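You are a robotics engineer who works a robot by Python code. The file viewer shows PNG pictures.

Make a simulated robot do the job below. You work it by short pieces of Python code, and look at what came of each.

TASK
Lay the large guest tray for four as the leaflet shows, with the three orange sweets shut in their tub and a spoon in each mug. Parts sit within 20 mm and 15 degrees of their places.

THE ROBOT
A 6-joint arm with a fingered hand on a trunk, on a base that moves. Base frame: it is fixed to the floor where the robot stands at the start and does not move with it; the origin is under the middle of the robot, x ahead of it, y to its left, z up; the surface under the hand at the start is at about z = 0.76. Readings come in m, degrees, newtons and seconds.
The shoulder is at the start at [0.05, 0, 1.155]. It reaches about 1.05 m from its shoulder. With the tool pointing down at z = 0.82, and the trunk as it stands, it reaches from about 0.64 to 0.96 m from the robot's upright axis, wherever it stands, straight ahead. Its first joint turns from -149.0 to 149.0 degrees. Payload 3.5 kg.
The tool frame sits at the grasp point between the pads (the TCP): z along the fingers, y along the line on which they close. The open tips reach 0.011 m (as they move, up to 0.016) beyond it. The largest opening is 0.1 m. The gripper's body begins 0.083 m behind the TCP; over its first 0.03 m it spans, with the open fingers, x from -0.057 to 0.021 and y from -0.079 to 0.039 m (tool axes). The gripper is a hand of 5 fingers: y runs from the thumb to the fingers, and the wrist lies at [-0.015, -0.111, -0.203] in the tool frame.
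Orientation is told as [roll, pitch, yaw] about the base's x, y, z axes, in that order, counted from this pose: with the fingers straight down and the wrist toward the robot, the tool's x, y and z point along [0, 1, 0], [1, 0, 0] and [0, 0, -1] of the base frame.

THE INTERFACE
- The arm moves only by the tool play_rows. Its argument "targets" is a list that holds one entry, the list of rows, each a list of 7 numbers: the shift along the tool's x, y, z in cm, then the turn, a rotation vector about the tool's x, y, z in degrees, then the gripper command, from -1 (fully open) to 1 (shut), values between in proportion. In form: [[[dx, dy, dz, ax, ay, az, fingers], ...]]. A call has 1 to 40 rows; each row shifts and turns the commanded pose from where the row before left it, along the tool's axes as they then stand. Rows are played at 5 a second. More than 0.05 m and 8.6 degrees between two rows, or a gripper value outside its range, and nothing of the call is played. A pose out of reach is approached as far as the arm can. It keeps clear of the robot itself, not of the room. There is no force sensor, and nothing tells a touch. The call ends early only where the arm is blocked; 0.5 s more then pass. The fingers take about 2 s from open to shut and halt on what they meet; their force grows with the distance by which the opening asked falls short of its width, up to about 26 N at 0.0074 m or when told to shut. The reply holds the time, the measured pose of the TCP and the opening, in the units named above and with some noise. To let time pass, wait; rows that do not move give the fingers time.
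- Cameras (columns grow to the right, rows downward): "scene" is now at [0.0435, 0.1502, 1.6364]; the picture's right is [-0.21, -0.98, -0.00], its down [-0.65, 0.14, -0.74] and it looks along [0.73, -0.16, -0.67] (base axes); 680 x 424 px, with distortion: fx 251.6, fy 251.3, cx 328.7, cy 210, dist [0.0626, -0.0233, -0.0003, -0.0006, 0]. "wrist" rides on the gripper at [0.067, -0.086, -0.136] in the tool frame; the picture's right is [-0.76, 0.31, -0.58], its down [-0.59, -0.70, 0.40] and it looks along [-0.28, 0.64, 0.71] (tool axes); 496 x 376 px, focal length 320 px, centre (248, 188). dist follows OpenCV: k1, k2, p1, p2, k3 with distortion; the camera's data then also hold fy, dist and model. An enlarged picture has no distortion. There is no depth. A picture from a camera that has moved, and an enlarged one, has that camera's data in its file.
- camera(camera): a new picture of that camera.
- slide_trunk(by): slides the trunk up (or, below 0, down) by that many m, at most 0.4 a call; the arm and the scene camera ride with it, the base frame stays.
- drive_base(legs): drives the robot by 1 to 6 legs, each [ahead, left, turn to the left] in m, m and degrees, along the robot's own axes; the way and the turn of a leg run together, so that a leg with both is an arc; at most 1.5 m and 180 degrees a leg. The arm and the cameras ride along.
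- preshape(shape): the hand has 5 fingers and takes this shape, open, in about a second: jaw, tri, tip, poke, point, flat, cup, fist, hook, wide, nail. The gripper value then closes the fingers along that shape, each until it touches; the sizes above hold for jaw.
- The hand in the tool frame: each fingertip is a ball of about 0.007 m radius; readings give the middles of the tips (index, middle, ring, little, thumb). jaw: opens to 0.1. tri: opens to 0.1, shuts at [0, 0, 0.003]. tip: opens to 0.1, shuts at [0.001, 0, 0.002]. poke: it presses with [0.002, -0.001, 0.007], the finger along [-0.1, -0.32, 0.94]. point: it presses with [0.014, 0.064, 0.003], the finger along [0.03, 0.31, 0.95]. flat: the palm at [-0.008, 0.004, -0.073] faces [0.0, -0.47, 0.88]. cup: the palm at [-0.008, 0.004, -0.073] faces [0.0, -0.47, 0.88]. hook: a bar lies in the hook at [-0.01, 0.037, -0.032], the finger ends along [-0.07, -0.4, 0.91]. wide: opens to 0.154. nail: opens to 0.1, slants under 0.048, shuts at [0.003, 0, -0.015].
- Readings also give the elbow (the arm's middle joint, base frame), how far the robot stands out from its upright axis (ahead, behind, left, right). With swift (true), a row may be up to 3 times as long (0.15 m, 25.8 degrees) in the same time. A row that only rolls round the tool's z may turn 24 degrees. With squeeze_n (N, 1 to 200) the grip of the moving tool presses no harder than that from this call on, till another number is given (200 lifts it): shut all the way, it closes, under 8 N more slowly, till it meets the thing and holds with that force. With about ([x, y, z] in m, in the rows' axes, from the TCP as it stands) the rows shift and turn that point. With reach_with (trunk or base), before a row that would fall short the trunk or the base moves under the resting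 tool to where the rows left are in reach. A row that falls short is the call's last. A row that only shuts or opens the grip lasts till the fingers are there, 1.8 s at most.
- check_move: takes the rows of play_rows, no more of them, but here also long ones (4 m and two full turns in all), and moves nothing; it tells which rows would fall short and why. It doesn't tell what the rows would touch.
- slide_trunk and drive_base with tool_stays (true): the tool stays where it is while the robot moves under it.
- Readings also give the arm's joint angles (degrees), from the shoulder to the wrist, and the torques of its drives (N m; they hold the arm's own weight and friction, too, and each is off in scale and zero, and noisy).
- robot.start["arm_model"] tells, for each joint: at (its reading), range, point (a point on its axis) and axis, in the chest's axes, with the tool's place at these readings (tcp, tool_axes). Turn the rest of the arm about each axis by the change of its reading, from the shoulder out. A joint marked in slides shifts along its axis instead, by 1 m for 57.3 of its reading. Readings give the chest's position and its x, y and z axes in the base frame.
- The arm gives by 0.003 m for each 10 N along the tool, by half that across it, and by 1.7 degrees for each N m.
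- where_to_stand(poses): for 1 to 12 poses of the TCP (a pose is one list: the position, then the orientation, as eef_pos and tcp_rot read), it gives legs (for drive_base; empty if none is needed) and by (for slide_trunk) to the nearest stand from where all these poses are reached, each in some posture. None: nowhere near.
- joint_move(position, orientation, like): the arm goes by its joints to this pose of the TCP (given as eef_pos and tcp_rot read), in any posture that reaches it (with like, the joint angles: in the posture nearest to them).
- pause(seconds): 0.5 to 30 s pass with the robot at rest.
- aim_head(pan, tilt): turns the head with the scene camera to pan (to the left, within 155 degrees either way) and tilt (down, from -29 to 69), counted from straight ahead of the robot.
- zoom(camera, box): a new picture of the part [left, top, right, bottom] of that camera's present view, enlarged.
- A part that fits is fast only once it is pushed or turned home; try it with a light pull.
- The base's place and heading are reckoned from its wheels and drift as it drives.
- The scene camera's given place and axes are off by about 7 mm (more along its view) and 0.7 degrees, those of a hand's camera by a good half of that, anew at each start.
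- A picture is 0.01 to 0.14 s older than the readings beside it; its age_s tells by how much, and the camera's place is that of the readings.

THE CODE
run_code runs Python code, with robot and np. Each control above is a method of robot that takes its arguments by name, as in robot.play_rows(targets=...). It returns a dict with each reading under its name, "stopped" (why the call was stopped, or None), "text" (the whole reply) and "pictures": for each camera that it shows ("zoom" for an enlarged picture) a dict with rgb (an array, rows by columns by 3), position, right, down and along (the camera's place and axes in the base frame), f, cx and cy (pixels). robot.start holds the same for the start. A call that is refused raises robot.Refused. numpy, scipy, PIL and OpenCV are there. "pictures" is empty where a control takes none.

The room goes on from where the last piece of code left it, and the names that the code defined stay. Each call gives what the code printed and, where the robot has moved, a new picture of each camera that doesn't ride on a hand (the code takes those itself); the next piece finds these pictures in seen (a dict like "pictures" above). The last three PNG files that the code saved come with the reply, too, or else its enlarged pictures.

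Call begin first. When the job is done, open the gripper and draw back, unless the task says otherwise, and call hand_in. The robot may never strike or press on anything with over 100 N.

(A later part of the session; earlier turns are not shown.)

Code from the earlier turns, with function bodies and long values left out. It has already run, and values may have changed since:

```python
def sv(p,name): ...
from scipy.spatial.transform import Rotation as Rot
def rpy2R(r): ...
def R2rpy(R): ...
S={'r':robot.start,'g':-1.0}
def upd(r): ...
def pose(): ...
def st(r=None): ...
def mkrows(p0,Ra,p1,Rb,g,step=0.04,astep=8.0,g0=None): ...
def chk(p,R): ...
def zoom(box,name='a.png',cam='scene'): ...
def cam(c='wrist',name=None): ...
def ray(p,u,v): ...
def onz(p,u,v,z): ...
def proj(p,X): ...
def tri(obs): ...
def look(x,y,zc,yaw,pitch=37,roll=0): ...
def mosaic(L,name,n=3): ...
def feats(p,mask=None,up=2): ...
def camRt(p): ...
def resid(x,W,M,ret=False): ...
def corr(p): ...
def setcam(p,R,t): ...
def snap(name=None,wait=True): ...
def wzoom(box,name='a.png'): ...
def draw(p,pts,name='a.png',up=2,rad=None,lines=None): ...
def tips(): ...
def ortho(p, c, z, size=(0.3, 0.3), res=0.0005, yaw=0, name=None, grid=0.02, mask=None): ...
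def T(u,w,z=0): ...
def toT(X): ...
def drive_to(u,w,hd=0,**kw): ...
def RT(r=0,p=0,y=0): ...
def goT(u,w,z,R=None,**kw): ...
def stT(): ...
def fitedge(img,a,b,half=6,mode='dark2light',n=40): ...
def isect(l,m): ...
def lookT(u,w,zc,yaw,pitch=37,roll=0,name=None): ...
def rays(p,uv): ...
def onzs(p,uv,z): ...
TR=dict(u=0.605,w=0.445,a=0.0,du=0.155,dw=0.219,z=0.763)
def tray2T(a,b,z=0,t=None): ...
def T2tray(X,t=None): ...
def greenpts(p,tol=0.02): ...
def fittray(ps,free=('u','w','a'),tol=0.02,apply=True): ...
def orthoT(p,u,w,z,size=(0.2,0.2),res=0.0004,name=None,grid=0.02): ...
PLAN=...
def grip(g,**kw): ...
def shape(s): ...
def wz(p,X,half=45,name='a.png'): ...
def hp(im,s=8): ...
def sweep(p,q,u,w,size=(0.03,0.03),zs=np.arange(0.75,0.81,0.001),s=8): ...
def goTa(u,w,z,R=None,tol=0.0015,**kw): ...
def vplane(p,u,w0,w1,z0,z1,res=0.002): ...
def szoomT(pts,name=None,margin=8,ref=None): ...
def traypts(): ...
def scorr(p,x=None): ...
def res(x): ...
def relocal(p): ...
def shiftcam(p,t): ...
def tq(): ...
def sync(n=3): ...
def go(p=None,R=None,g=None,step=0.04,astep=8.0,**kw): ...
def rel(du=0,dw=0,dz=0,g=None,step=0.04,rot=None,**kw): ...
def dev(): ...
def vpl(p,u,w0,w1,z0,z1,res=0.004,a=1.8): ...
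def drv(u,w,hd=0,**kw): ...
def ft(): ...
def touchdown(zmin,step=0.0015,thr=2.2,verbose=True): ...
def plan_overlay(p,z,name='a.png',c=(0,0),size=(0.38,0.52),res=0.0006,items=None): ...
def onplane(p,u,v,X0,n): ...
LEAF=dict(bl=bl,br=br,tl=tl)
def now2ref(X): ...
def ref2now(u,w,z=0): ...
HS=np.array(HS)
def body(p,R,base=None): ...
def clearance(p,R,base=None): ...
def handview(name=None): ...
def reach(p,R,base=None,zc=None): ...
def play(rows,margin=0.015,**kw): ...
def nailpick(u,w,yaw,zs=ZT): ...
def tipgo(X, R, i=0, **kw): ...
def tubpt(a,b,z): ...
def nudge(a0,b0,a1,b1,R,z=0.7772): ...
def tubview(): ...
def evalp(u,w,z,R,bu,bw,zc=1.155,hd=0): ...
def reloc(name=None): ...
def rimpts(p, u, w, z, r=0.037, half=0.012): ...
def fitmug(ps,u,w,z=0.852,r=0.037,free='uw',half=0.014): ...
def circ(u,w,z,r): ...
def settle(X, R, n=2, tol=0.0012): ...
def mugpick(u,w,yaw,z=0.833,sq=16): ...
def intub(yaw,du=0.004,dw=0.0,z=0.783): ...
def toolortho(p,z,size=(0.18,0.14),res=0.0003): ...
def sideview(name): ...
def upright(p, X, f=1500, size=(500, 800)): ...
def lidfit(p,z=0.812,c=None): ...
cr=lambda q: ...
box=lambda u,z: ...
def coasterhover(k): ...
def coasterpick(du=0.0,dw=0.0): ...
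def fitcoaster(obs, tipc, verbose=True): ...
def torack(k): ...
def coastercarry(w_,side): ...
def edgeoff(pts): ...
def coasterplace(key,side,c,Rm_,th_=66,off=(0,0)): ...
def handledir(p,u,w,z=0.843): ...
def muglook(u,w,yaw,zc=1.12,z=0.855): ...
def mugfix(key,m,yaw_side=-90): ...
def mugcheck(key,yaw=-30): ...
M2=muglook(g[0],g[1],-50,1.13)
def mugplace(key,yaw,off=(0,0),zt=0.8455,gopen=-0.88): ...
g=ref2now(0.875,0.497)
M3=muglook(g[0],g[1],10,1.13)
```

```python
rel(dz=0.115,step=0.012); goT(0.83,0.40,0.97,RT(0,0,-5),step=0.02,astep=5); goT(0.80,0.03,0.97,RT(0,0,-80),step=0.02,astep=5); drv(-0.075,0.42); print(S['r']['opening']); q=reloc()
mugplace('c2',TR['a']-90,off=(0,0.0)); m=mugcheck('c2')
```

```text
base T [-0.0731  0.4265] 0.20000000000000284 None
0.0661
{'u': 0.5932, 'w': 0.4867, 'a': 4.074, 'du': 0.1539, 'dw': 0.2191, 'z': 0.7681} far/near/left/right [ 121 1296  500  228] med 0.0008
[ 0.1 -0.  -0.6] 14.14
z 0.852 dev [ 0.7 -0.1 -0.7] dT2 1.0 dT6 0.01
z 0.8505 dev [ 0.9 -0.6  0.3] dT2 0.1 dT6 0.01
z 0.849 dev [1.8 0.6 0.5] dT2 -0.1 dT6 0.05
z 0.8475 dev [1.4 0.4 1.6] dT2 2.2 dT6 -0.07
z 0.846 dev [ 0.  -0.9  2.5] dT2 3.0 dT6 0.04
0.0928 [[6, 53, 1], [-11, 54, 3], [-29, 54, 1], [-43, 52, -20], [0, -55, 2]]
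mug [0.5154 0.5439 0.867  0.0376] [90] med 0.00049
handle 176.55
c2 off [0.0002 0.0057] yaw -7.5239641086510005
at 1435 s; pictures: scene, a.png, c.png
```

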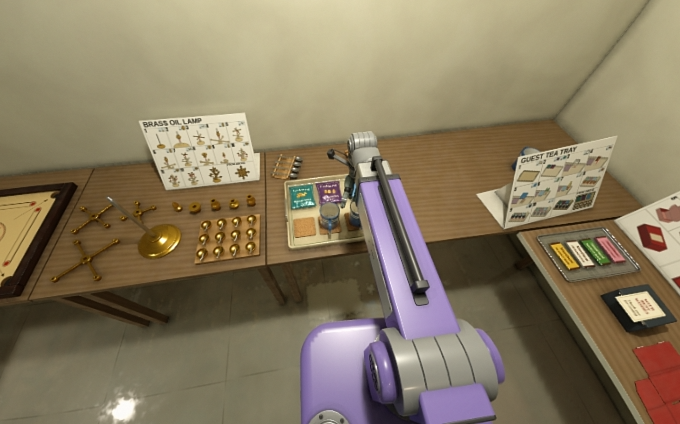

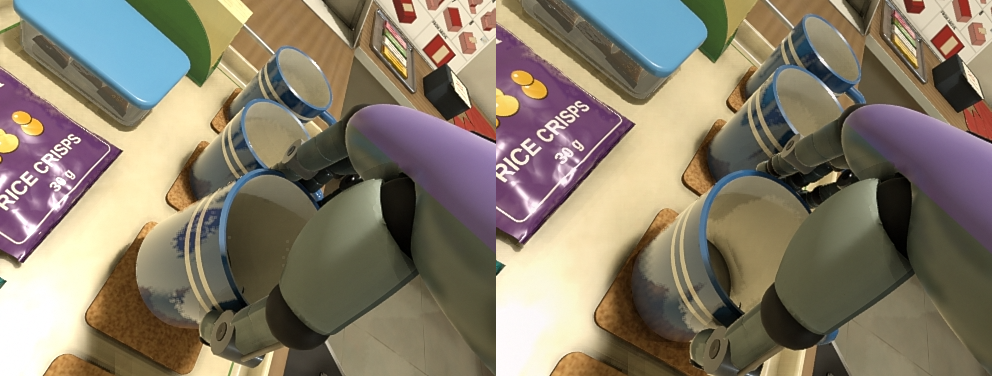

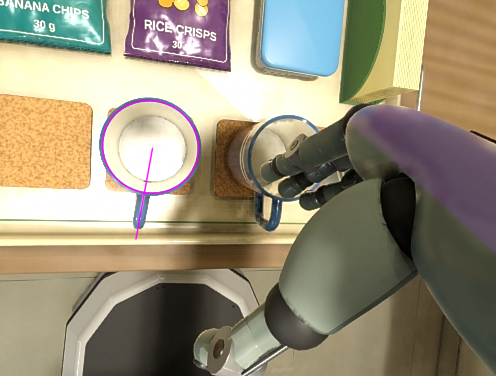

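```python
mugfix('c2',m); m=mugcheck('c2')
g4=ref2now(0.722,-0.435); print(g4,TR)
def RL(yaw,pitch=0,roll=0):
    # yaw, then pitch about the tool's x, then roll about the tool's y
    return RT(0,pitch,yaw)@Rot.from_rotvec([0,np.radians(roll),0]).as_matrix()
for bt in [(0.2,0.22),(0.2,0.28),(0.22,0.15),(0.2,0.1)]:
    b_=ref2now(*bt)
    for nm,R in [('v-104',RL(-103)),('v-130',RL(-128)),('v-150',RL(-148)),('p+25',RL(-103,25)),('p+37',RL(-103,37)),('p-20,-130',RL(-128,-20)),('p-20,-150',RL(-148,-20))]:
        print(bt,nm,evalp(g4[0],g4[1],0.833,R,b_[0],b_[1],1.212))
```

```text
[-1.2 -1.6 -0.6] 12.76
0.079 [[7, 51, 1], [-11, 43, 4], [-28, 45, 1], [-43, 43, -16], [0, -43, 3]]
z 0.851 dev [-0.6 -1.  -0.4] dT2 0.1 dT6 0.08
z 0.8495 dev [ 0.6 -2.7 -2.3] dT2 0.1 dT6 -0.01
z 0.848 dev [ 1.5 -1.5  0.4] dT2 0.6 dT6 -0.09
z 0.8465 dev [ 0.2 -0.1 -1.4] dT2 1.0 dT6 0.01
z 0.845 dev [ 0.3 -0.9 -0.4] dT2 1.5 dT6 0.01
z 0.8435 dev [-0.  -1.1  0.7] dT2 4.6 dT6 -0.08
mug [0.518  0.5369 0.867  0.0376] [90] med 0.00048
handle -175.6764705882353
c2 off [ 0.0023 -0.0014] yaw 0.24956530311368397
[ 0.7576 -0.4006  0.    ] {'u': 0.5931696931845014, 'w': 0.4867046727862082, 'a': 4.073964108651015, 'du': 0.1539006015797885, 'dw': 0.21906638169617093, 'z': 0.7681183522453595}
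(0.2, 0.22) v-104 ((0.75, 59.9), (-0.004, 0.225))
(0.2, 0.22) v-130 ((0.792, 76.3), (0.007, 0.207))
(0.2, 0.22) v-150 ((0.83, 88.7), (0.013, 0.185))
(0.2, 0.22) p+25 ((0.799, 72.0), (0.004, 0.244))
(0.2, 0.22) p+37 ((0.83, 79.6), (-0.001, 0.254))
(0.2, 0.22) p-20,-130 ((0.801, 80.3), (0.015, 0.17))
(0.2, 0.22) p-20,-150 ((0.859, 96.6), (0.018, 0.129))
(0.2, 0.28) v-104 ((0.795, 58.9), (-0.002, 0.225))
(0.2, 0.28) v-130 ((0.836, 75.1), (0.012, 0.207))
(0.2, 0.28) v-150 ((0.874, 87.6), (0.018, 0.185))
(0.2, 0.28) p+25 ((0.847, 72.2), (0.004, 0.244))
(0.2, 0.28) p+37 ((0.879, 80.2), (-0.002, 0.254))
(0.2, 0.28) p-20,-130 ((0.841, 78.1), (0.026, 0.17))
(0.2, 0.28) p-20,-150 ((0.899, 94.7), (0.03, 0.129))
(0.22, 0.15) v-104 ((0.687, 60.5), (-0.004, 0.225))
(0.22, 0.15) v-130 ((0.73, 77.1), (0.007, 0.207))
(0.22, 0.15) v-150 ((0.768, 89.4), (0.013, 0.185))
(0.22, 0.15) p+25 ((0.732, 71.4), (0.006, 0.244))
(0.22, 0.15) p+37 ((0.762, 78.6), (0.002, 0.254))
(0.22, 0.15) p-20,-130 ((0.744, 82.1), (0.007, 0.17))
(0.22, 0.15) p-20,-150 ((0.801, 98.1), (0.01, 0.129))
(0.2, 0.1) v-104 ((0.669, 62.7), (-0.007, 0.225))
(0.2, 0.1) v-130 ((0.713, 79.3), (0.004, 0.207))
(0.2, 0.1) v-150 ((0.75, 91.3), (0.009, 0.185))
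(0.2, 0.1) p+25 ((0.707, 71.7), (0.006, 0.244))
(0.2, 0.1) p+37 ((0.734, 78.2), (0.004, 0.254))
(0.2, 0.1) p-20,-130 ((0.731, 85.4), (-0.006, 0.17))
(0.2, 0.1) p-20,-150 ((0.787, 100.9), (-0.002, 0.129))
at 1460 s; pictures: scene, c.png
```

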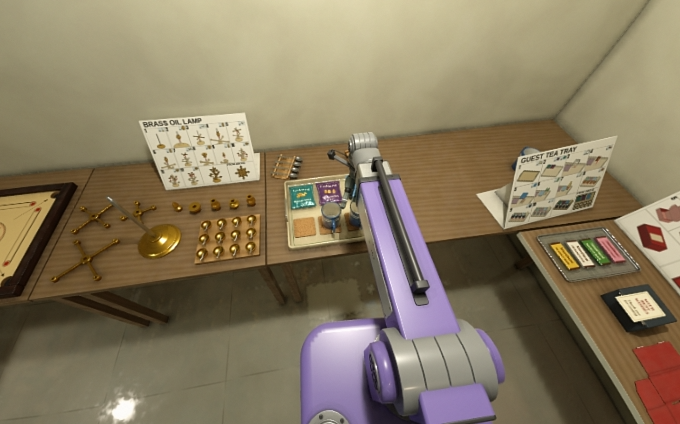

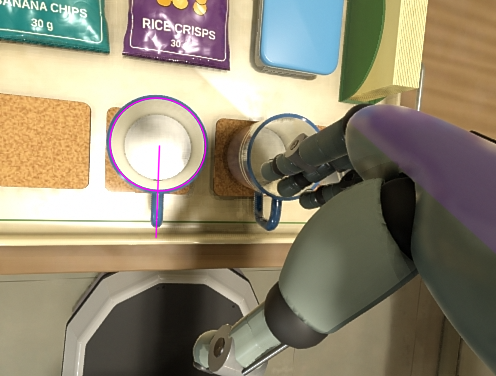

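```python
out=[]
for bu in (0.21,0.24):
  for bw in (0.14,0.18,0.22,0.26):
    b_=ref2now(bu,bw)
    for yaw in (-103,-115,-128):
      for roll in (-15,-22,-30):
        R=RL(yaw,0,roll); (L,a),(c,cw)=evalp(g4[0],g4[1],0.833,R,b_[0],b_[1],1.212)
        if L<0.80: out.append((c,cw,L,a,bu,bw,yaw,roll))
for o in sorted(out,reverse=True)[:14]: print(o)
print(toT(RL(-103,0,-25)@np.array([-0.015,-0.111,-0.203])))
```

```text
(0.02, 0.181, 0.79, 76.6, 0.24, 0.22, -103, -22)
(0.019, 0.193, 0.798, 70.2, 0.24, 0.26, -103, -15)
(0.019, 0.185, 0.792, 79.1, 0.24, 0.22, -115, -15)
(0.019, 0.159, 0.787, 83.7, 0.24, 0.18, -103, -30)
(0.018, 0.173, 0.789, 88.3, 0.24, 0.18, -128, -15)
(0.018, 0.168, 0.787, 85.7, 0.24, 0.18, -115, -22)
(0.017, 0.155, 0.787, 94.8, 0.24, 0.14, -128, -22)
(0.016, 0.185, 0.764, 80.0, 0.24, 0.18, -115, -15)
(0.016, 0.181, 0.762, 77.6, 0.24, 0.18, -103, -22)
(0.016, 0.173, 0.762, 89.2, 0.24, 0.14, -128, -15)
(0.015, 0.193, 0.768, 71.0, 0.24, 0.22, -103, -15)
(0.015, 0.168, 0.76, 86.8, 0.24, 0.14, -115, -22)
(0.015, 0.145, 0.788, 93.0, 0.24, 0.14, -115, -30)
(0.014, 0.159, 0.76, 84.9, 0.24, 0.14, -103, -30)
[0.0953 0.0919 0.1903]
at 1460 s; pictures: none, as the robot has not moved
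```

```python
out=[];out2=[]
for bu in (0.21,0.24):
  for bw in (0.18,0.22,0.26,0.30,0.34):
    b_=ref2now(bu,bw)
    for yaw in (-60,-75,-90,-103,-120):
      for roll in (-20,-30,-40,-50):
        for pit in (0,-10):
          R=RL(yaw,pit,roll); (L,a),(c,cw)=evalp(g4[0],g4[1],0.833,R,b_[0],b_[1],1.212)
          if L<0.80: out.append((c,cw,L,a,bu,bw,yaw,pit,roll))
      for pit in (-10,-20,-30,-40):
          R=RL(yaw,pit,0); y=np.radians(yaw); (L,a),(c,cw)=evalp(g4[0]-0.039*np.cos(y),g4[1]-0.039*np.sin(y),0.842,R,b_[0],b_[1],1.212)
          if L<0.80: out2.append((c,cw,L,a,bu,bw,yaw,pit))
for o in sorted(out,reverse=True)[:12]: print(o)
print()
for o in sorted(out2,reverse=True)[:12]: print(o)
```

```text
(0.036, 0.203, 0.785, 52.8, 0.24, 0.3, -60, -10, -50)
(0.034, 0.193, 0.799, 55.9, 0.24, 0.3, -60, 0, -50)
(0.032, 0.158, 0.778, 71.4, 0.24, 0.22, -75, -10, -50)
(0.03, 0.185, 0.78, 62.7, 0.24, 0.26, -75, -10, -40)
(0.029, 0.177, 0.797, 69.1, 0.24, 0.26, -90, -10, -30)
(0.029, 0.147, 0.798, 78.1, 0.24, 0.22, -90, -10, -40)
(0.028, 0.203, 0.758, 54.6, 0.24, 0.26, -60, -10, -50)
(0.028, 0.153, 0.789, 72.8, 0.24, 0.22, -75, 0, -50)
(0.027, 0.193, 0.771, 57.4, 0.24, 0.26, -60, 0, -50)
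(0.027, 0.18, 0.796, 65.8, 0.24, 0.26, -75, 0, -40)
(0.025, 0.229, 0.797, 45.0, 0.24, 0.34, -60, -10, -40)
(0.023, 0.209, 0.786, 54.2, 0.24, 0.3, -75, -10, -30)

(0.073, 0.145, 0.783, 78.4, 0.24, 0.26, -120, -40)
(0.072, 0.193, 0.77, 56.2, 0.24, 0.34, -103, -40)
(0.071, 0.155, 0.799, 73.0, 0.24, 0.3, -120, -30)
(0.067, 0.193, 0.789, 57.8, 0.21, 0.34, -103, -40)
(0.064, 0.193, 0.743, 58.3, 0.24, 0.3, -103, -40)
(0.063, 0.155, 0.773, 74.8, 0.24, 0.26, -120, -30)
(0.062, 0.233, 0.731, 41.3, 0.24, 0.34, -90, -40)
(0.062, 0.145, 0.76, 80.5, 0.24, 0.22, -120, -40)
(0.059, 0.196, 0.766, 53.3, 0.24, 0.34, -103, -30)
(0.059, 0.193, 0.763, 59.9, 0.21, 0.3, -103, -40)
(0.059, 0.165, 0.794, 70.7, 0.24, 0.3, -120, -20)
(0.058, 0.233, 0.749, 43.0, 0.21, 0.34, -90, -40)
at 1460 s; pictures: none, as the robot has not moved
```

```python
goT(0.60,0.25,1.02,RT(0,25,-20)); goT(0.62,-0.0,1.05,RT(0,20,-20)); upd(robot.pause(seconds=0.5))
p,R=pose(); b=S['r']['robot x, y, heading'];h_=np.radians(b[2]); ch=np.array(S['r']['chest position'])
sh=ch+0.0494*np.array([np.cos(h_),np.sin(h_),0]); wr=p+R@[-0.015,-0.111,-0.203]; ax=(wr-sh)/np.linalg.norm(wr-sh); lf=np.cross([0,0,1],ax); lf/=np.linalg.norm(lf); up=np.cross(ax,lf); print(np.linalg.norm(wr-sh))
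zb=scorr(szoomT([toT(sh+ax*t+lf*a+up*c) for t in(0.25,0.8) for a in(-.08,.08) for c in(-.08,.08)]))
draw(zb,None,'a.png',2,lines=[[sh+ax*t+lf*a+up*c for a,c in[(.05,.05),(-.05,.05),(-.05,-.05),(.05,-.05),(.05,.05)]] for t in(0.3,0.42,0.6)]);
```

```text
0.7475414834659098
at 1465 s; pictures: scene, a.png
```

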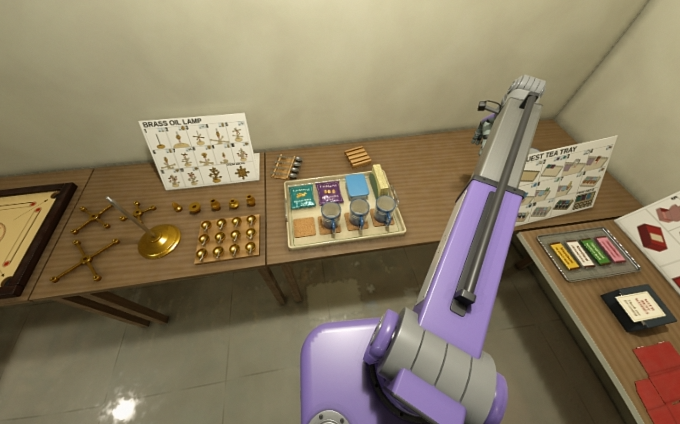

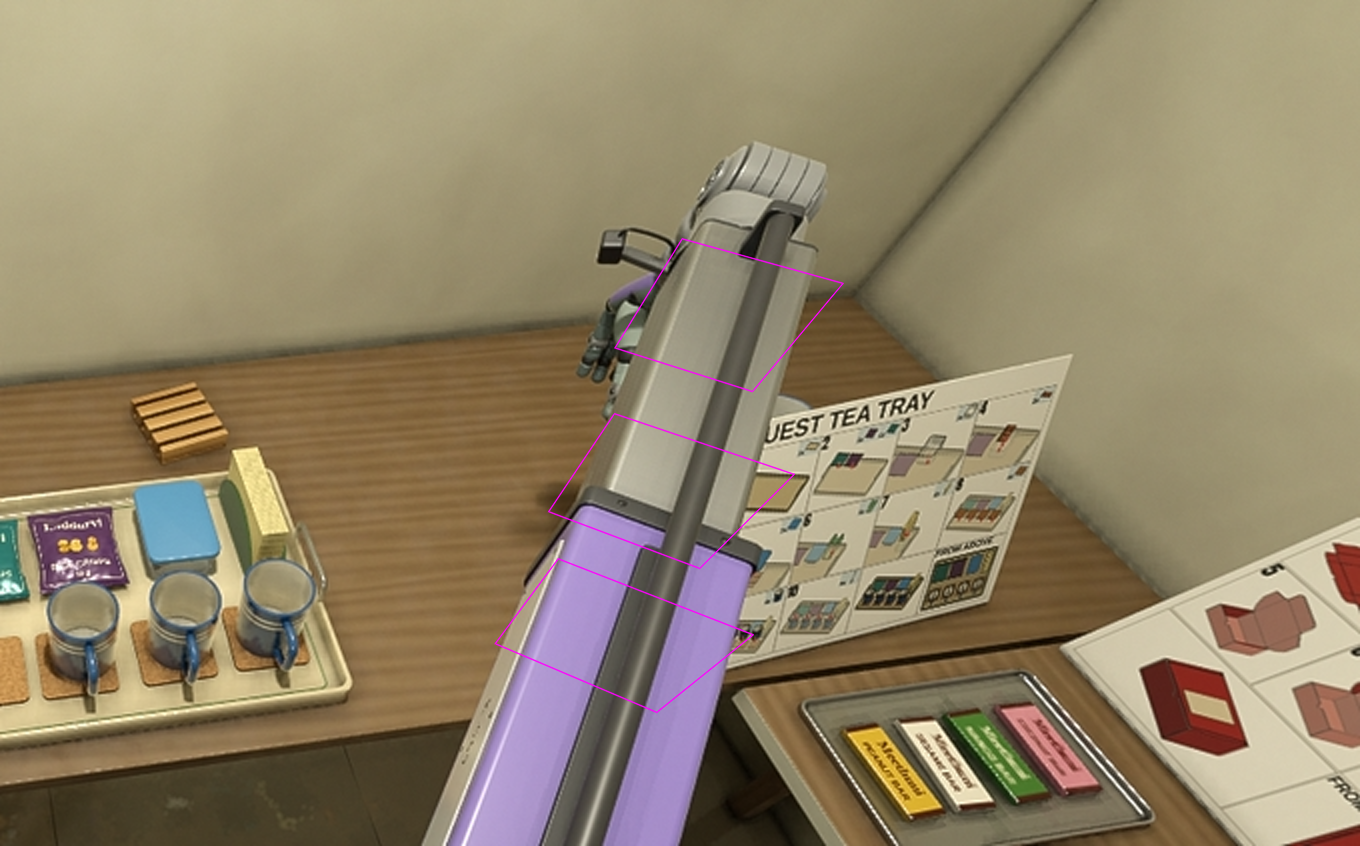

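```python
def body(p,R,base=None):
    P=p+HS[:,:3]@R.T;rad=HS[:,3]
    b=base or S['r']['robot x, y, heading'];h=np.radians(b[2])
    sh=np.array([b[0]+0.05*np.cos(h),b[1]+0.05*np.sin(h),S['r']['chest position'][2]])
    wr=p+R@[-0.015,-0.111,-0.203];L=np.linalg.norm(wr-sh);ts=np.arange(0.04,L-0.05,0.02)
    return toT(np.vstack([P,wr+(sh-wr)/L*ts[:,None]])),np.r_[rad,np.where(L-ts<0.39,0.072,0.06)]
goT(0.58,0.25,1.03,RT(0,25,-20)); goT(0.55,0.42,1.03,RT(0,25,-20))
b_=ref2now(0.235,0.22); print(b_)
drive_to(0.12,b_[1],hd=2.5); drv(b_[0],b_[1],hd=2.5); stT()
goT(0.84,0.0,1.03,RT(0,20,-60)); upd(robot.aim_head(pan=0,tilt=60)); q=reloc('a.png')
g4=ref2now(0.722,-0.435); print(g4,evalp(g4[0],g4[1],0.831,RL(-103,0,-22),*toT(np.array(S['r']['robot x, y, heading'][:2])),1.212,2.5))
```

```text
[0.2417 0.2319 0.    ]
base T [0.1203 0.2294] 2.700000000000001 None
base T [0.2393 0.2301] 2.700000000000001 None
T [0.8638 0.253  1.0273] rpy [ -0.   24.8 -17.4] open 0.0963 J [1.9, 94.9, 0.0, 4.4, -3.8, -83.3, 18.3] stop None t 1473.7
{'u': 0.5929, 'w': 0.4903, 'a': 4.5149, 'du': 0.1539, 'dw': 0.2191, 'z': 0.7681} far/near/left/right [ 162 1503  471  857] med 0.00087
[ 0.7641 -0.3958  0.    ] ((0.797, 77.2), (0.037, 0.18))
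at 1477 s; pictures: scene, a.png
```

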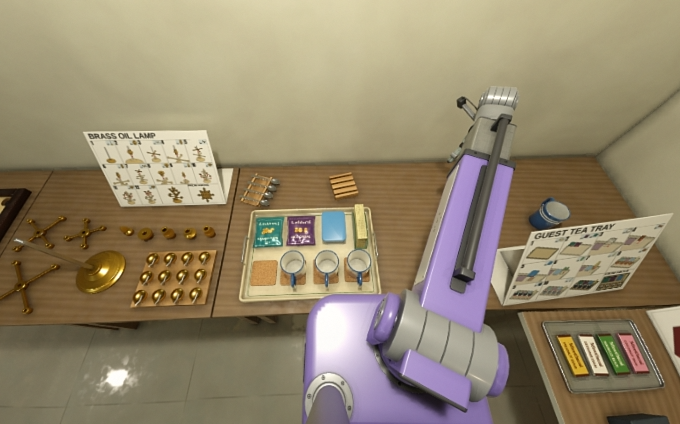

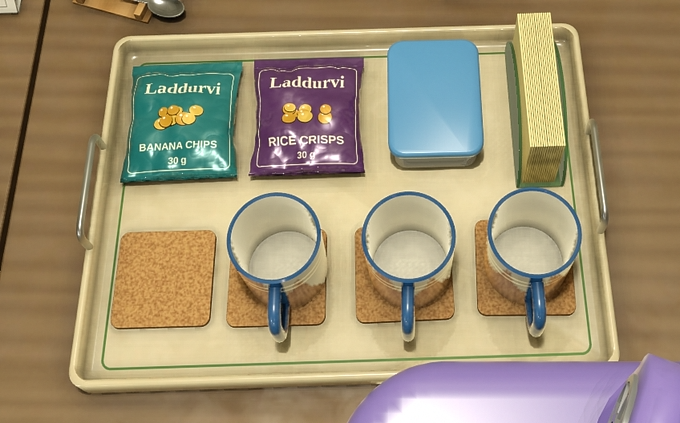

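```python
stT(); print(dev(),S['r']['shape'])
Lp=[LEAF['bl'],LEAF['br'],LEAF['br']+LEAF['tl']-LEAF['bl'],LEAF['tl'],LEAF['bl']]
Lp=[ref2now(*x) for x in Lp]
zl2=scorr(szoomT(Lp+[g4+[0.1,0,0.76]])); draw(zl2,None,'a.png',1,lines=[[T(*x) for x in Lp],circ(g4[0],g4[1],0.855,0.0376)])
Rg=RL(-103,0,-22)
goT(0.80,-0.22,1.03,RT(0,10,-90),step=0.025); m1=snap()
goT(g4[0],g4[1]+0.02,0.98,Rg,step=0.02,astep=5); m2=snap(); print(clearance(*pose()),reach(*pose()))
mg=fitmug([m1,m2],g4[0],g4[1],0.855,0.0376,half=0.02)
mosaic([draw(q_,None,None,1,lines=[circ(*mg)]) for q_ in (m1,m2)],'b.png',2)
mosaic([orthoT(q_,mg[0],mg[1],0.843,(0.2,0.2)) for q_ in (m1,m2)],'c.png',2)
```

```text
T [ 0.8421 -0.0004  1.03  ] rpy [ -0.2  20.2 -60.2] open 0.0963 J [24.8, 94.9, 0.0, 4.9, -10.5, -81.8, 38.2] stop None t 1477.4
[ 2.1 -0.4  0. ] jaw
(0.059, 0.176) (0.766, 86.2)
mug [ 0.7618 -0.3942  0.855   0.0376] [51, 81] med 0.00043
at 1483 s; pictures: scene, a.png, b.png, c.png
```

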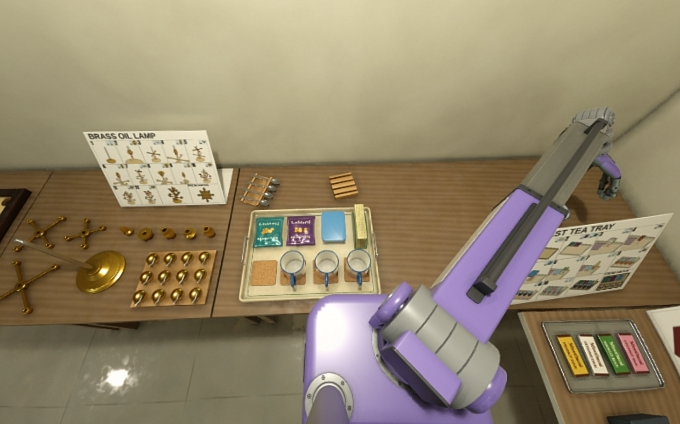

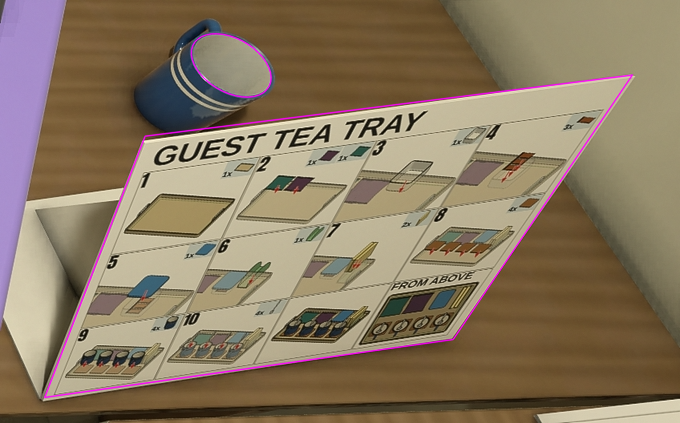

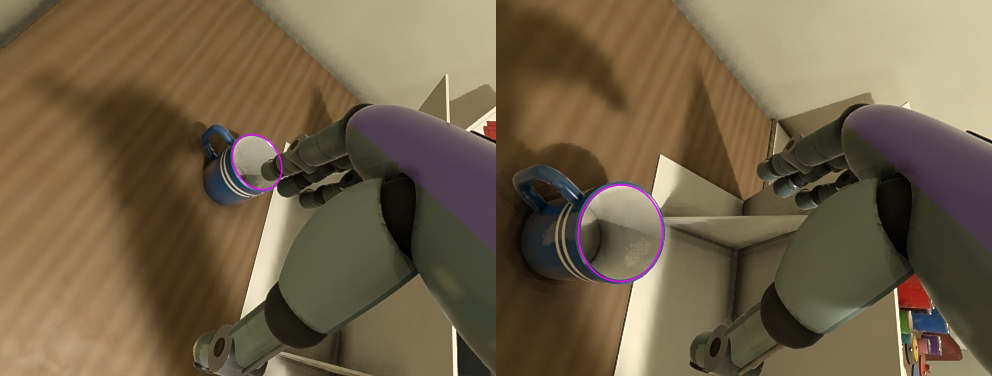

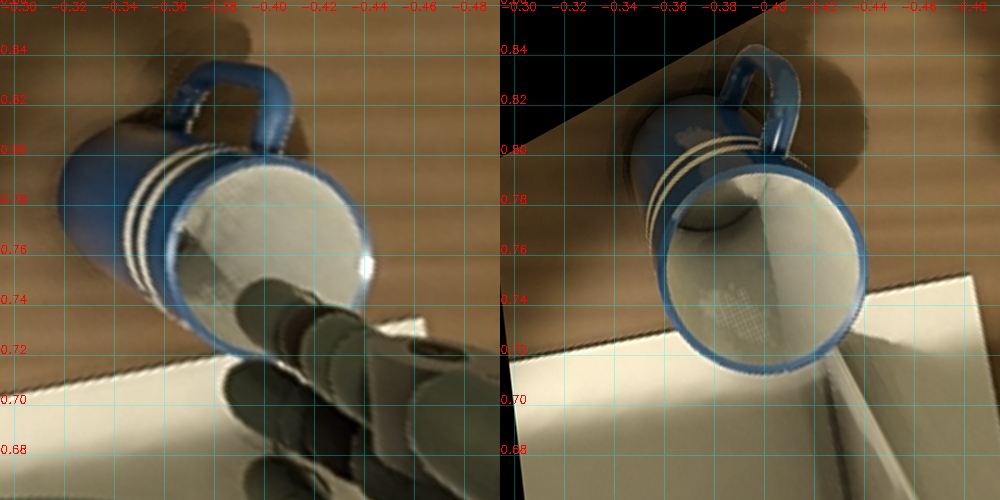

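```python
Rg=RL(-103.5,0,-22); X=T(mg[0]+0.0035,mg[1]-0.0008)
go(X+[0,0,0.91],Rg,g=-1,step=0.015); settle(X+[0,0,0.882],Rg); print(clearance(*pose()),toT(tips()))
go(X+[0,0,0.85],step=0.006); print(dev(),tq()[1]); go(X+[0,0,0.831],step=0.005); print(dev(),tq()[1],clearance(*pose()))
grip(1,squeeze_n=18); a=snap(); print(S['r']['opening'],ft(),dev(),tq()[1])
rel(dz=0.02,step=0.004); b=snap(); print(S['r']['opening'],ft(),dev(),tq()[1]); upd(robot.pause(seconds=1.5)); c=snap(); mosaic([a,b,c],'a.png')
```

```text
(0.064, 0.177) [[ 0.7594 -0.4515  0.8799]
 [ 0.7426 -0.4509  0.8831]
 [ 0.7285 -0.4469  0.8915]
 [ 0.7238 -0.4417  0.9179]
 [ 0.7793 -0.3403  0.8788]]
[ 1.4 -2.3  0.8] 18.58
[ 1.2 -0.   1.6] 18.37 (0.039, 0.177)
0.0676 [[6, 45, 2], [-10, 43, 4], [-28, 40, 0], [-43, 38, -14], [0, -44, 3]] [ 1.  -0.5  0.5] 18.25
0.0694 [[6, 45, 3], [-10, 43, 4], [-27, 39, 0], [-43, 38, -14], [0, -44, 3]] [-0.  -0.1  0. ] 20.63
at 1498 s; pictures: scene, a.png
```

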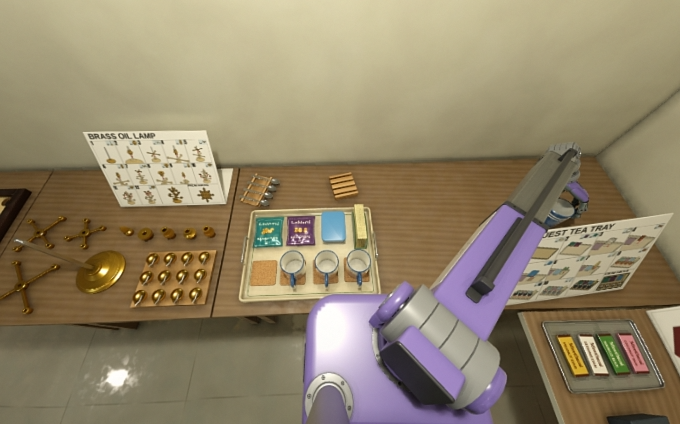

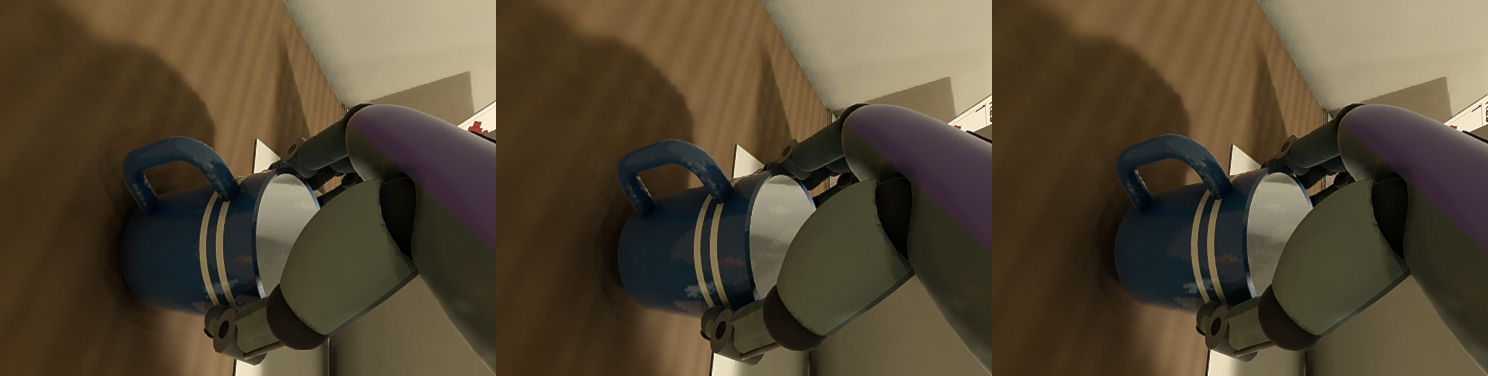

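```python
r=robot.camera(camera='wrist')
import inspect
from PIL import Image
Image.fromarray(r['pictures']['wrist']['rgb']).save('w0.png')
r2=robot.camera(camera='scene')
Image.fromarray(r2['pictures']['scene']['rgb']).save('s0.png')
print(r2['text'])
print(stT())
```

```text
taken
T [ 0.7654 -0.3951  0.8509] rpy [ -22.4    0.1 -103.1] open 0.0652 J [46.4, 78.0, 0.0, 18.1, -43.3, -78.6, 61.2] stop None t 1498.0
None
at 1498 s; pictures: w0.png, s0.png
```

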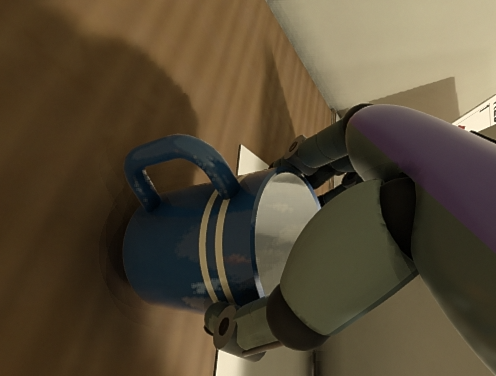

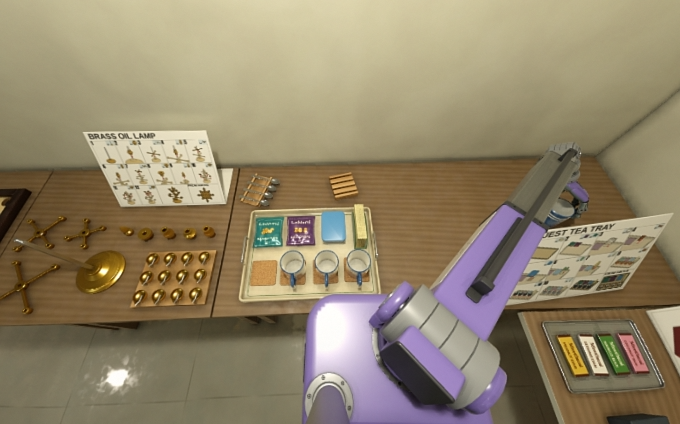

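```python
print(ft()); print(tips() if callable(tips) else tips)
z=robot.zoom(camera='scene',box=[520,140,620,240]); Image.fromarray(z['pictures']['zoom']['rgb']).save('z.png')
print(S['r'].keys())
print(S['r']['text'])
```

```text
[[6, 46, 3], [-11, 44, 3], [-29, 40, 0], [-43, 38, -14], [1, -42, 3]]
[[ 0.59   -0.6498  0.8459]
 [ 0.5783 -0.6398  0.8519]
 [ 0.5663 -0.6291  0.8615]
 [ 0.5606 -0.6232  0.8804]
 [ 0.6312 -0.5715  0.8475]]
dict_keys(['stopped', 'text', 'time', 'eef_pos', 'tcp_rot', 'opening', 'shape', 'fingertips', 'joint angles', 'joint torques', 'elbow', 'trunk travel left (down, up)', 'robot x, y, heading', 'stands out', 'chest position', 'chest axes', 'head pan, tilt', 'pictures'])
time: 1498.0
eef_pos: [0.6101, -0.608, 0.8509]
tcp_rot: [-22.4, 0.1, -120.7]
opening: 0.0652
shape: jaw
fingertips: [[0.0056, 0.0462, 0.003], [-0.0107, 0.0436, 0.0032], [-0.0289, 0.0405, 0.0004], [-0.0434, 0.0383, -0.0141], [0.0009, -0.0422, 0.0034]]
joint angles: [46.4, 78.0, 0.0, 18.1, -43.3, -78.6, 61.2]
joint torques: [-1.19, 20.25, -1.18, -8.14, -1.49, 0.01, -0.07]
elbow: [0.6751, -0.459, 1.065]
trunk travel left (down, up): [-0.706, 0.004]
robot x, y, heading: [0.2974, 0.1471, -14.9]
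stands out: [0.658, 0.347, 0.312, 0.723]
chest position: [0.2985, 0.1483, 1.2117]
chest axes: [[0.9666, -0.2563, -0.0008], [0.2563, 0.9666, 0.0009], [0.0005, -0.0011, 1.0]]
head pan, tilt: [0.0, 60.0]
at 1498 s; pictures: z.png
```

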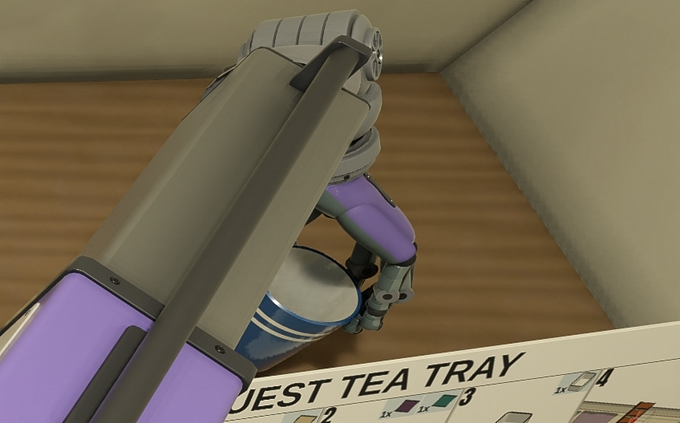

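```python
pw=r['pictures']['wrist']; pz=z['pictures']['zoom']
Image.fromarray(pw['rgb'][110:376,100:400]).resize((1200,1064),Image.LANCZOS).save('a.png')
```

```text
at 1498 s; pictures: a.png
```

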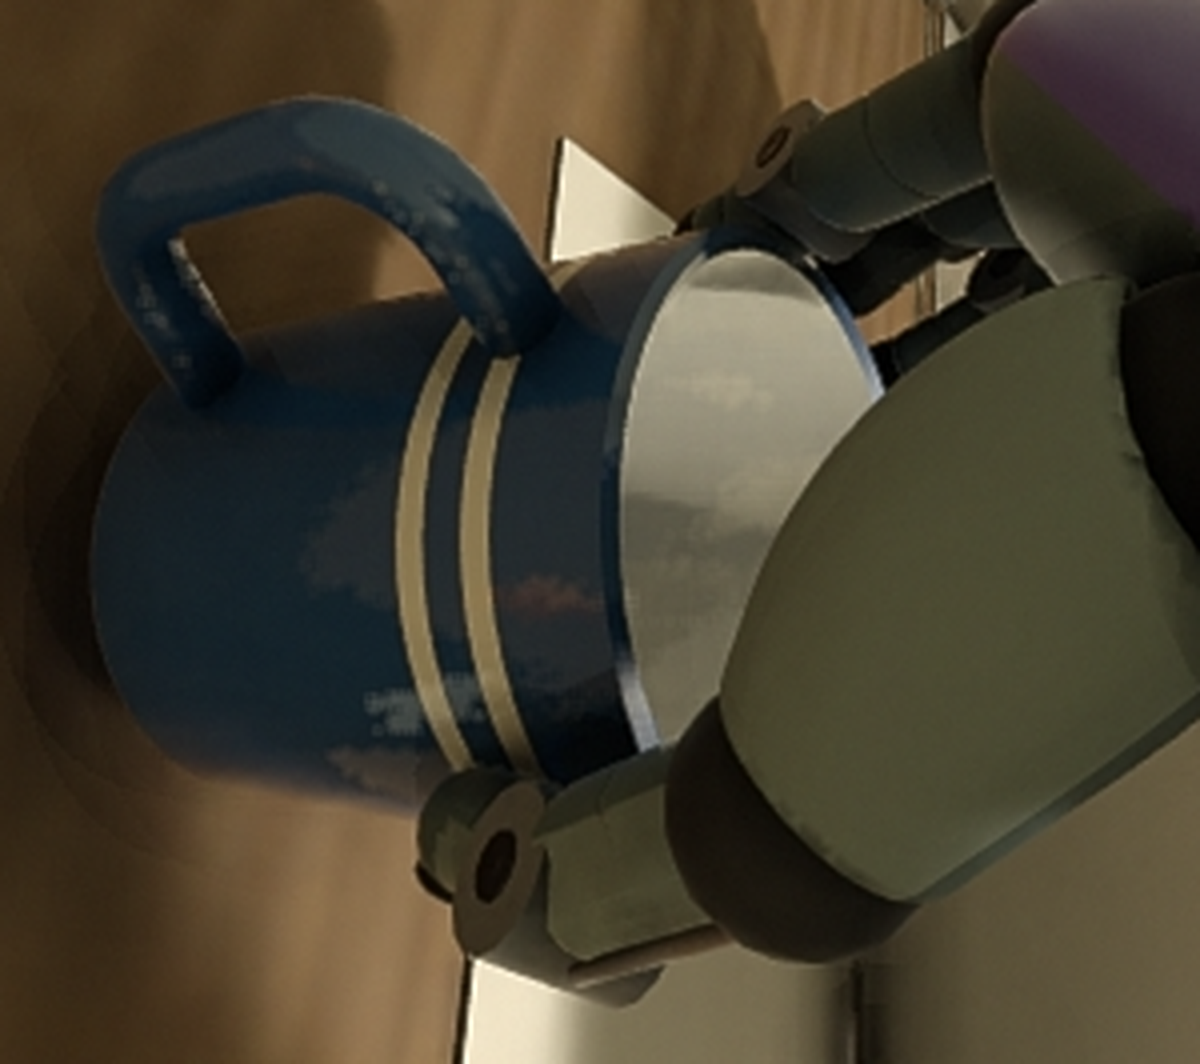

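```python
from scipy.optimize import least_squares
pwc=corr(pw); pzc=scorr(pz)
rimw=np.array([(740,250),(700,265),(660,315),(632,385),(620,470),(620,560),(630,650),(655,740),(790,262),(835,305),(870,370)])/4+[100,110]-0.375
botw=np.array([(150,410),(110,480),(92,570),(100,660),(130,725),(175,765)])/4+[100,110]-0.375
rimz=np.array([(297,247),(320,252),(342,265),(356,283),(360,300),(352,316),(335,321),(305,315),(280,301)])
def mugmodel(x):
    c=T(*x[:3]); a=T(x[3],x[4],1); a/=np.linalg.norm(a); e1=np.cross(a,[0,1,0]);e1/=np.linalg.norm(e1);e2=np.cross(a,e1)
    t=np.linspace(0,2*np.pi,721)[:,None]; C=np.cos(t)*e1+np.sin(t)*e2
    return c,a,c+0.0376*C,c-0.095*a+0.039*C
def res(x):
    c,a,ri,bo=mugmodel(x); o=[]
    for p,P,U in [(pwc,ri,rimw),(pwc,bo,botw),(pzc,ri,rimz)]:
        q=proj(p,P); d=np.linalg.norm(q[None]-U[:,None],axis=2).min(1); o+=list(d*(0.3 if p is pzc else 1))
    return o
s=least_squares(res,[0.765,-0.395,0.87,0.1,0],x_scale=[.01,.01,.01,.1,.1],diff_step=1e-3)
print(s.x,np.round(s.fun,1)); c,a,ri,bo=mugmodel(s.x); print('tilt',np.degrees(np.arccos(a[2])),'lowest',bo[:,2].min(),'bottom',toT(c-0.095*a))
tp,tR=pose(); print('tool',tR.T@(c-tp),tR.T@a)
for t in tips():
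    d=t-c; h=d@a; print(round(h,4),round(np.linalg.norm(d-h*a),4))
draw(pwc,None,'a.png',2,lines=[ri,bo]); draw(pzc,None,'b.png',1,lines=[ri,bo]);
```

```text
[ 0.7602 -0.3966  0.8751  0.0391  0.0237] [0.1 0.4 0.1 0.3 0.5 0.6 0.2 0.8 0.1 0.4 0.7 0.7 0.2 0.1 0.8 0.6 1.4 1.4
 1.7 1.6 0.9 0.  1.2 1.7 2.  1.6]
tilt 2.620848586948909 lowest 0.7784243830549461 bottom [ 0.7565 -0.3989  0.7802]
tool [-0.0135  0.0027 -0.0206] [-0.3504 -0.0337 -0.936 ]
-0.0303 0.0436
-0.0247 0.0405
-0.0156 0.0432
0.0032 0.0468
-0.026 0.046
at 1498 s; pictures: a.png, b.png
```

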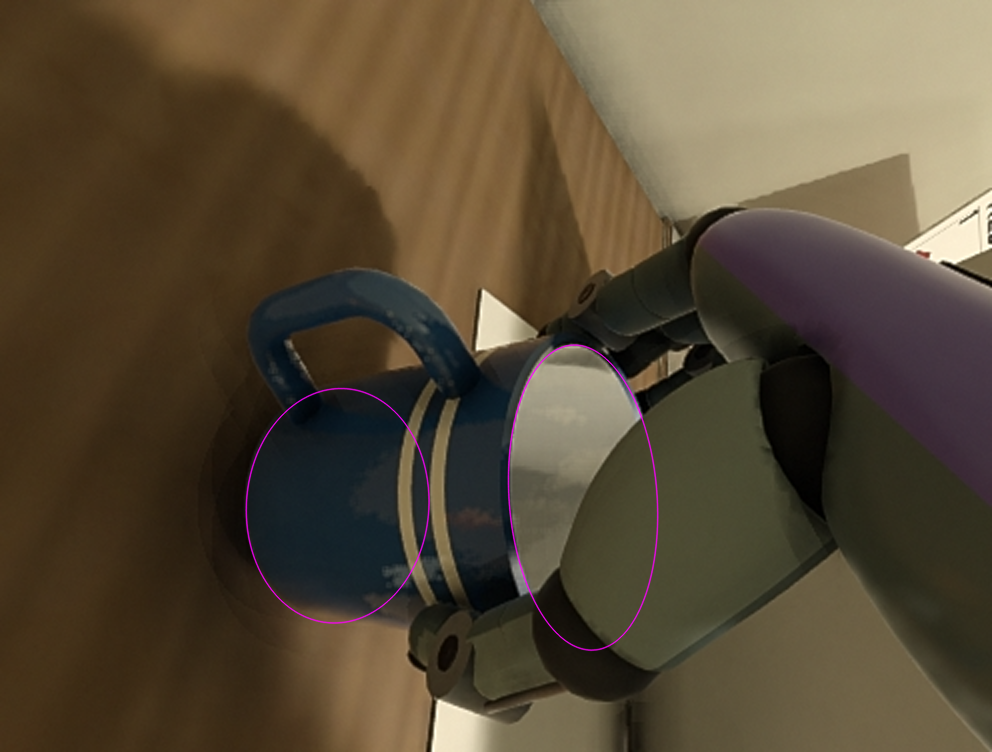

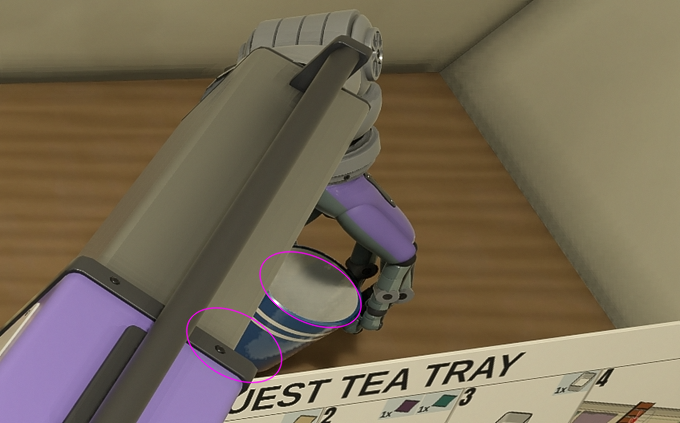

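```python
print(LEAF, toT([*S['r']['robot x, y, heading'][:2],0]))
for u,w,z in [(0.765,-0.395,0.851),(0.775,-0.39,0.87),(0.79,-0.33,0.88),(0.80,-0.25,0.88),(0.81,-0.15,0.88),(0.81,-0.05,0.88),(0.81,0.05,0.88),(0.81,0.05,0.831),(0.81,0.1,0.831)]:
    print(u,w,z,reach(T(u,w,z),Rg),clearance(T(u,w,z),Rg))
print(now2ref(np.array([[0.765,-0.395,0.85]])) if False else '')
```

```text
{'bl': array([ 0.4121, -0.194 ,  0.76  ]), 'br': array([ 0.4643, -0.6118,  0.76  ]), 'tl': array([ 0.5656, -0.1748,  1.0194])} [0.239  0.2301 0.    ]
0.765 -0.395 0.851 (0.794, 78.7) (0.047, 0.179)
0.775 -0.39 0.87 (0.794, 80.2) (0.061, 0.168)
0.79 -0.33 0.88 (0.765, 83.2) (0.087, 0.149)
0.8 -0.25 0.88 (0.727, 86.5) (0.12, 0.132)
0.81 -0.15 0.88 (0.687, 90.9) (0.172, 0.114)
0.81 -0.05 0.88 (0.651, 95.5) (0.189, 0.105)
0.81 0.05 0.88 (0.63, 100.5) (0.231, 0.097)
0.81 0.05 0.831 (0.642, 97.0) (0.246, 0.097)
0.81 0.1 0.831 (0.637, 99.4) (0.276, 0.093)

at 1498 s; pictures: none, as the robot has not moved
```

```python
goT(0.775,-0.39,0.87,Rg,step=0.006)
goT(0.79,-0.33,0.875,Rg,step=0.012)
goT(0.80,-0.15,0.875,Rg,step=0.015); print(S['r']['opening'],ft())
goT(0.80,0.06,0.865,Rg,step=0.015); print(S['r']['opening'],ft())
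a=snap('a.png'); print(stT(),tq())
```

```text
0.0704 [[6, 46, 3], [-11, 43, 4], [-28, 40, 2], [-43, 38, -14], [0, -43, 3]]
0.07 [[6, 46, 3], [-11, 43, 4], [-28, 39, 1], [-43, 38, -14], [0, -43, 3]]
T [0.7982 0.0573 0.8656] rpy [ -22.4    0.  -103.1] open 0.07 J [10.8, 76.0, 0.0, 8.1, -35.5, -99.5, 89.0] stop None t 1508.4
None [-1.44, 14.61, -1.31, -8.1, -1.34, -0.51, -0.09]
at 1508 s; pictures: scene, a.png
```

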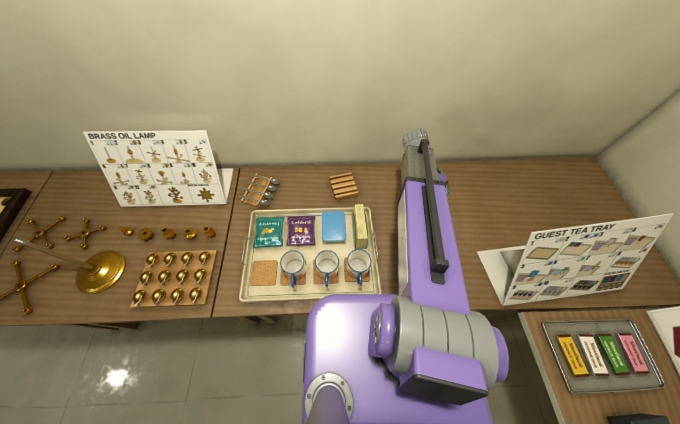

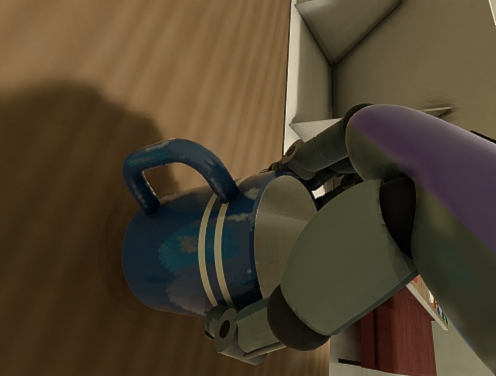

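```python
goT(0.79,0.06,0.84,Rg,step=0.006); print(dev(),tq()[1])
print(touchdown(0.822,thr=2.2)); rel(dz=0.001)
play([[0,0,0,0,0.001,0,float(g)] for g in np.linspace(-0.45,-1,8)]); upd(robot.pause(seconds=0.5)); print(S['r']['opening'],ft())
a=snap('a.png'); print(stT())
```

```text
[ 1.1 -1.6 -0.2] 14.44
z 0.8385 dev [ 0.4 -2.6 -0. ] dT2 0.3 dT6 -0.04
z 0.837 dev [ 1.2 -3.7  1.8] dT2 0.1 dT6 -0.05
z 0.8355 dev [ 1.  -3.2  0.5] dT2 -0.2 dT6 0.01
z 0.834 dev [-0.1 -2.3  0.1] dT2 0.3 dT6 0.06
z 0.8325 dev [ 0.5 -3.4  1.4] dT2 -0.6 dT6 0.09
z 0.831 dev [ 0.5 -3.1  2.4] dT2 0.8 dT6 -0.19
z 0.8295 dev [ 1.3 -2.4  2.3] dT2 2.6 dT6 -0.5
True
0.0996 [[6, 55, 0], [-11, 57, 4], [-28, 57, 1], [-44, 54, -21], [0, -58, 3]]
T [0.7906 0.0568 0.8309] rpy [ -22.4    0.  -103.1] open 0.0996 J [10.9, 72.7, 0.0, 8.1, -35.3, -96.7, 90.9] stop None t 1517.0
None
at 1517 s; pictures: scene, a.png
```

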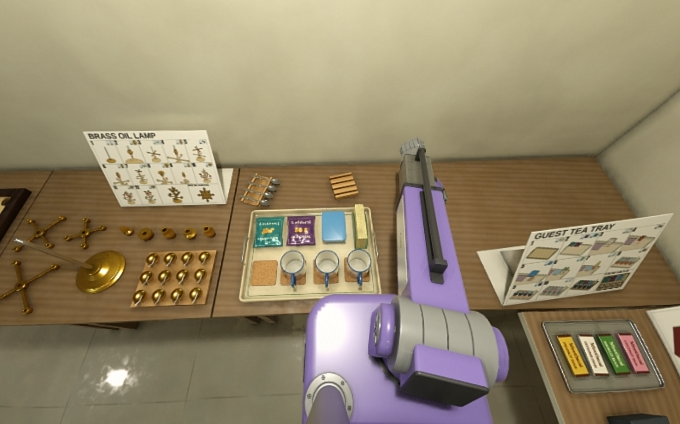

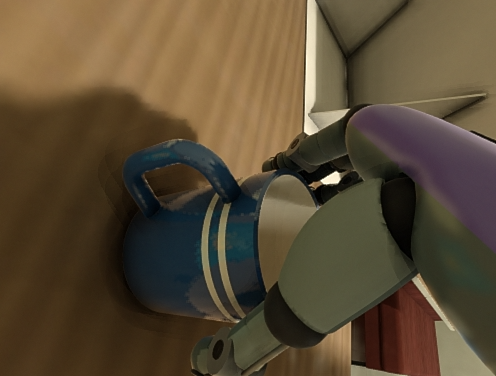

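```python
rel(dz=0.05,step=0.008,squeeze_n=200); rel(dz=0.07,step=0.025)
print(stT())
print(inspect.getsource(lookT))
for yaw in [-30,0,30,60,76]:
    print(yaw,reach(T(0.785,0.057,0.95),RT(0,0,yaw)),clearance(T(0.785,0.057,0.95),RT(0,0,yaw)),reach(T(0.785,0.057,0.833),RT(0,0,yaw)),clearance(T(0.785,0.057,0.833),RT(0,0,yaw)))
goT(0.785,0.06,0.97,RT(0,0,-40))
print(stT())
```

```text
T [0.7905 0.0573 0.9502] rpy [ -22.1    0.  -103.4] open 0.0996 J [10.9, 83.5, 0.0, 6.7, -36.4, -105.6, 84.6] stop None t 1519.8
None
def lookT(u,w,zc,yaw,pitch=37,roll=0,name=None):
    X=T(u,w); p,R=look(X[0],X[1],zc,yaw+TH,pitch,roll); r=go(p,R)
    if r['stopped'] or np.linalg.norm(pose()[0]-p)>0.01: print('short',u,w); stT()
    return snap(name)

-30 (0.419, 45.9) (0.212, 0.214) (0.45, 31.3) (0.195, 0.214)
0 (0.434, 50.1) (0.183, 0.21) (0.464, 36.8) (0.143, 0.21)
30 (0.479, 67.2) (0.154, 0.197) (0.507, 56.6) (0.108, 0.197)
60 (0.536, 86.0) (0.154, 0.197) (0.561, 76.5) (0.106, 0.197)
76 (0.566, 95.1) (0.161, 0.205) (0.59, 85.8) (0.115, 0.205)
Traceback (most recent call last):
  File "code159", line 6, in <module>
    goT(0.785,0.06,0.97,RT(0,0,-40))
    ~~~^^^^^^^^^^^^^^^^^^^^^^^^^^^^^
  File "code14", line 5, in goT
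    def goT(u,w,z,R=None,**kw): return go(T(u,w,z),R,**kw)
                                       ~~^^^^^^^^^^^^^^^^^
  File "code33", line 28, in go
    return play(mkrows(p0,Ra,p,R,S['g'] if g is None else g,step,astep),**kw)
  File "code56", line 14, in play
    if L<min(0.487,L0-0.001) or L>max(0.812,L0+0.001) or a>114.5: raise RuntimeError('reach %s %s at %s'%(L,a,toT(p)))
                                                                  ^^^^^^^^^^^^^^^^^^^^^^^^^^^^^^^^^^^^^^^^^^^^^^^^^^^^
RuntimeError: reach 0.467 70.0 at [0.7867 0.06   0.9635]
at 1520 s; pictures: scene
```

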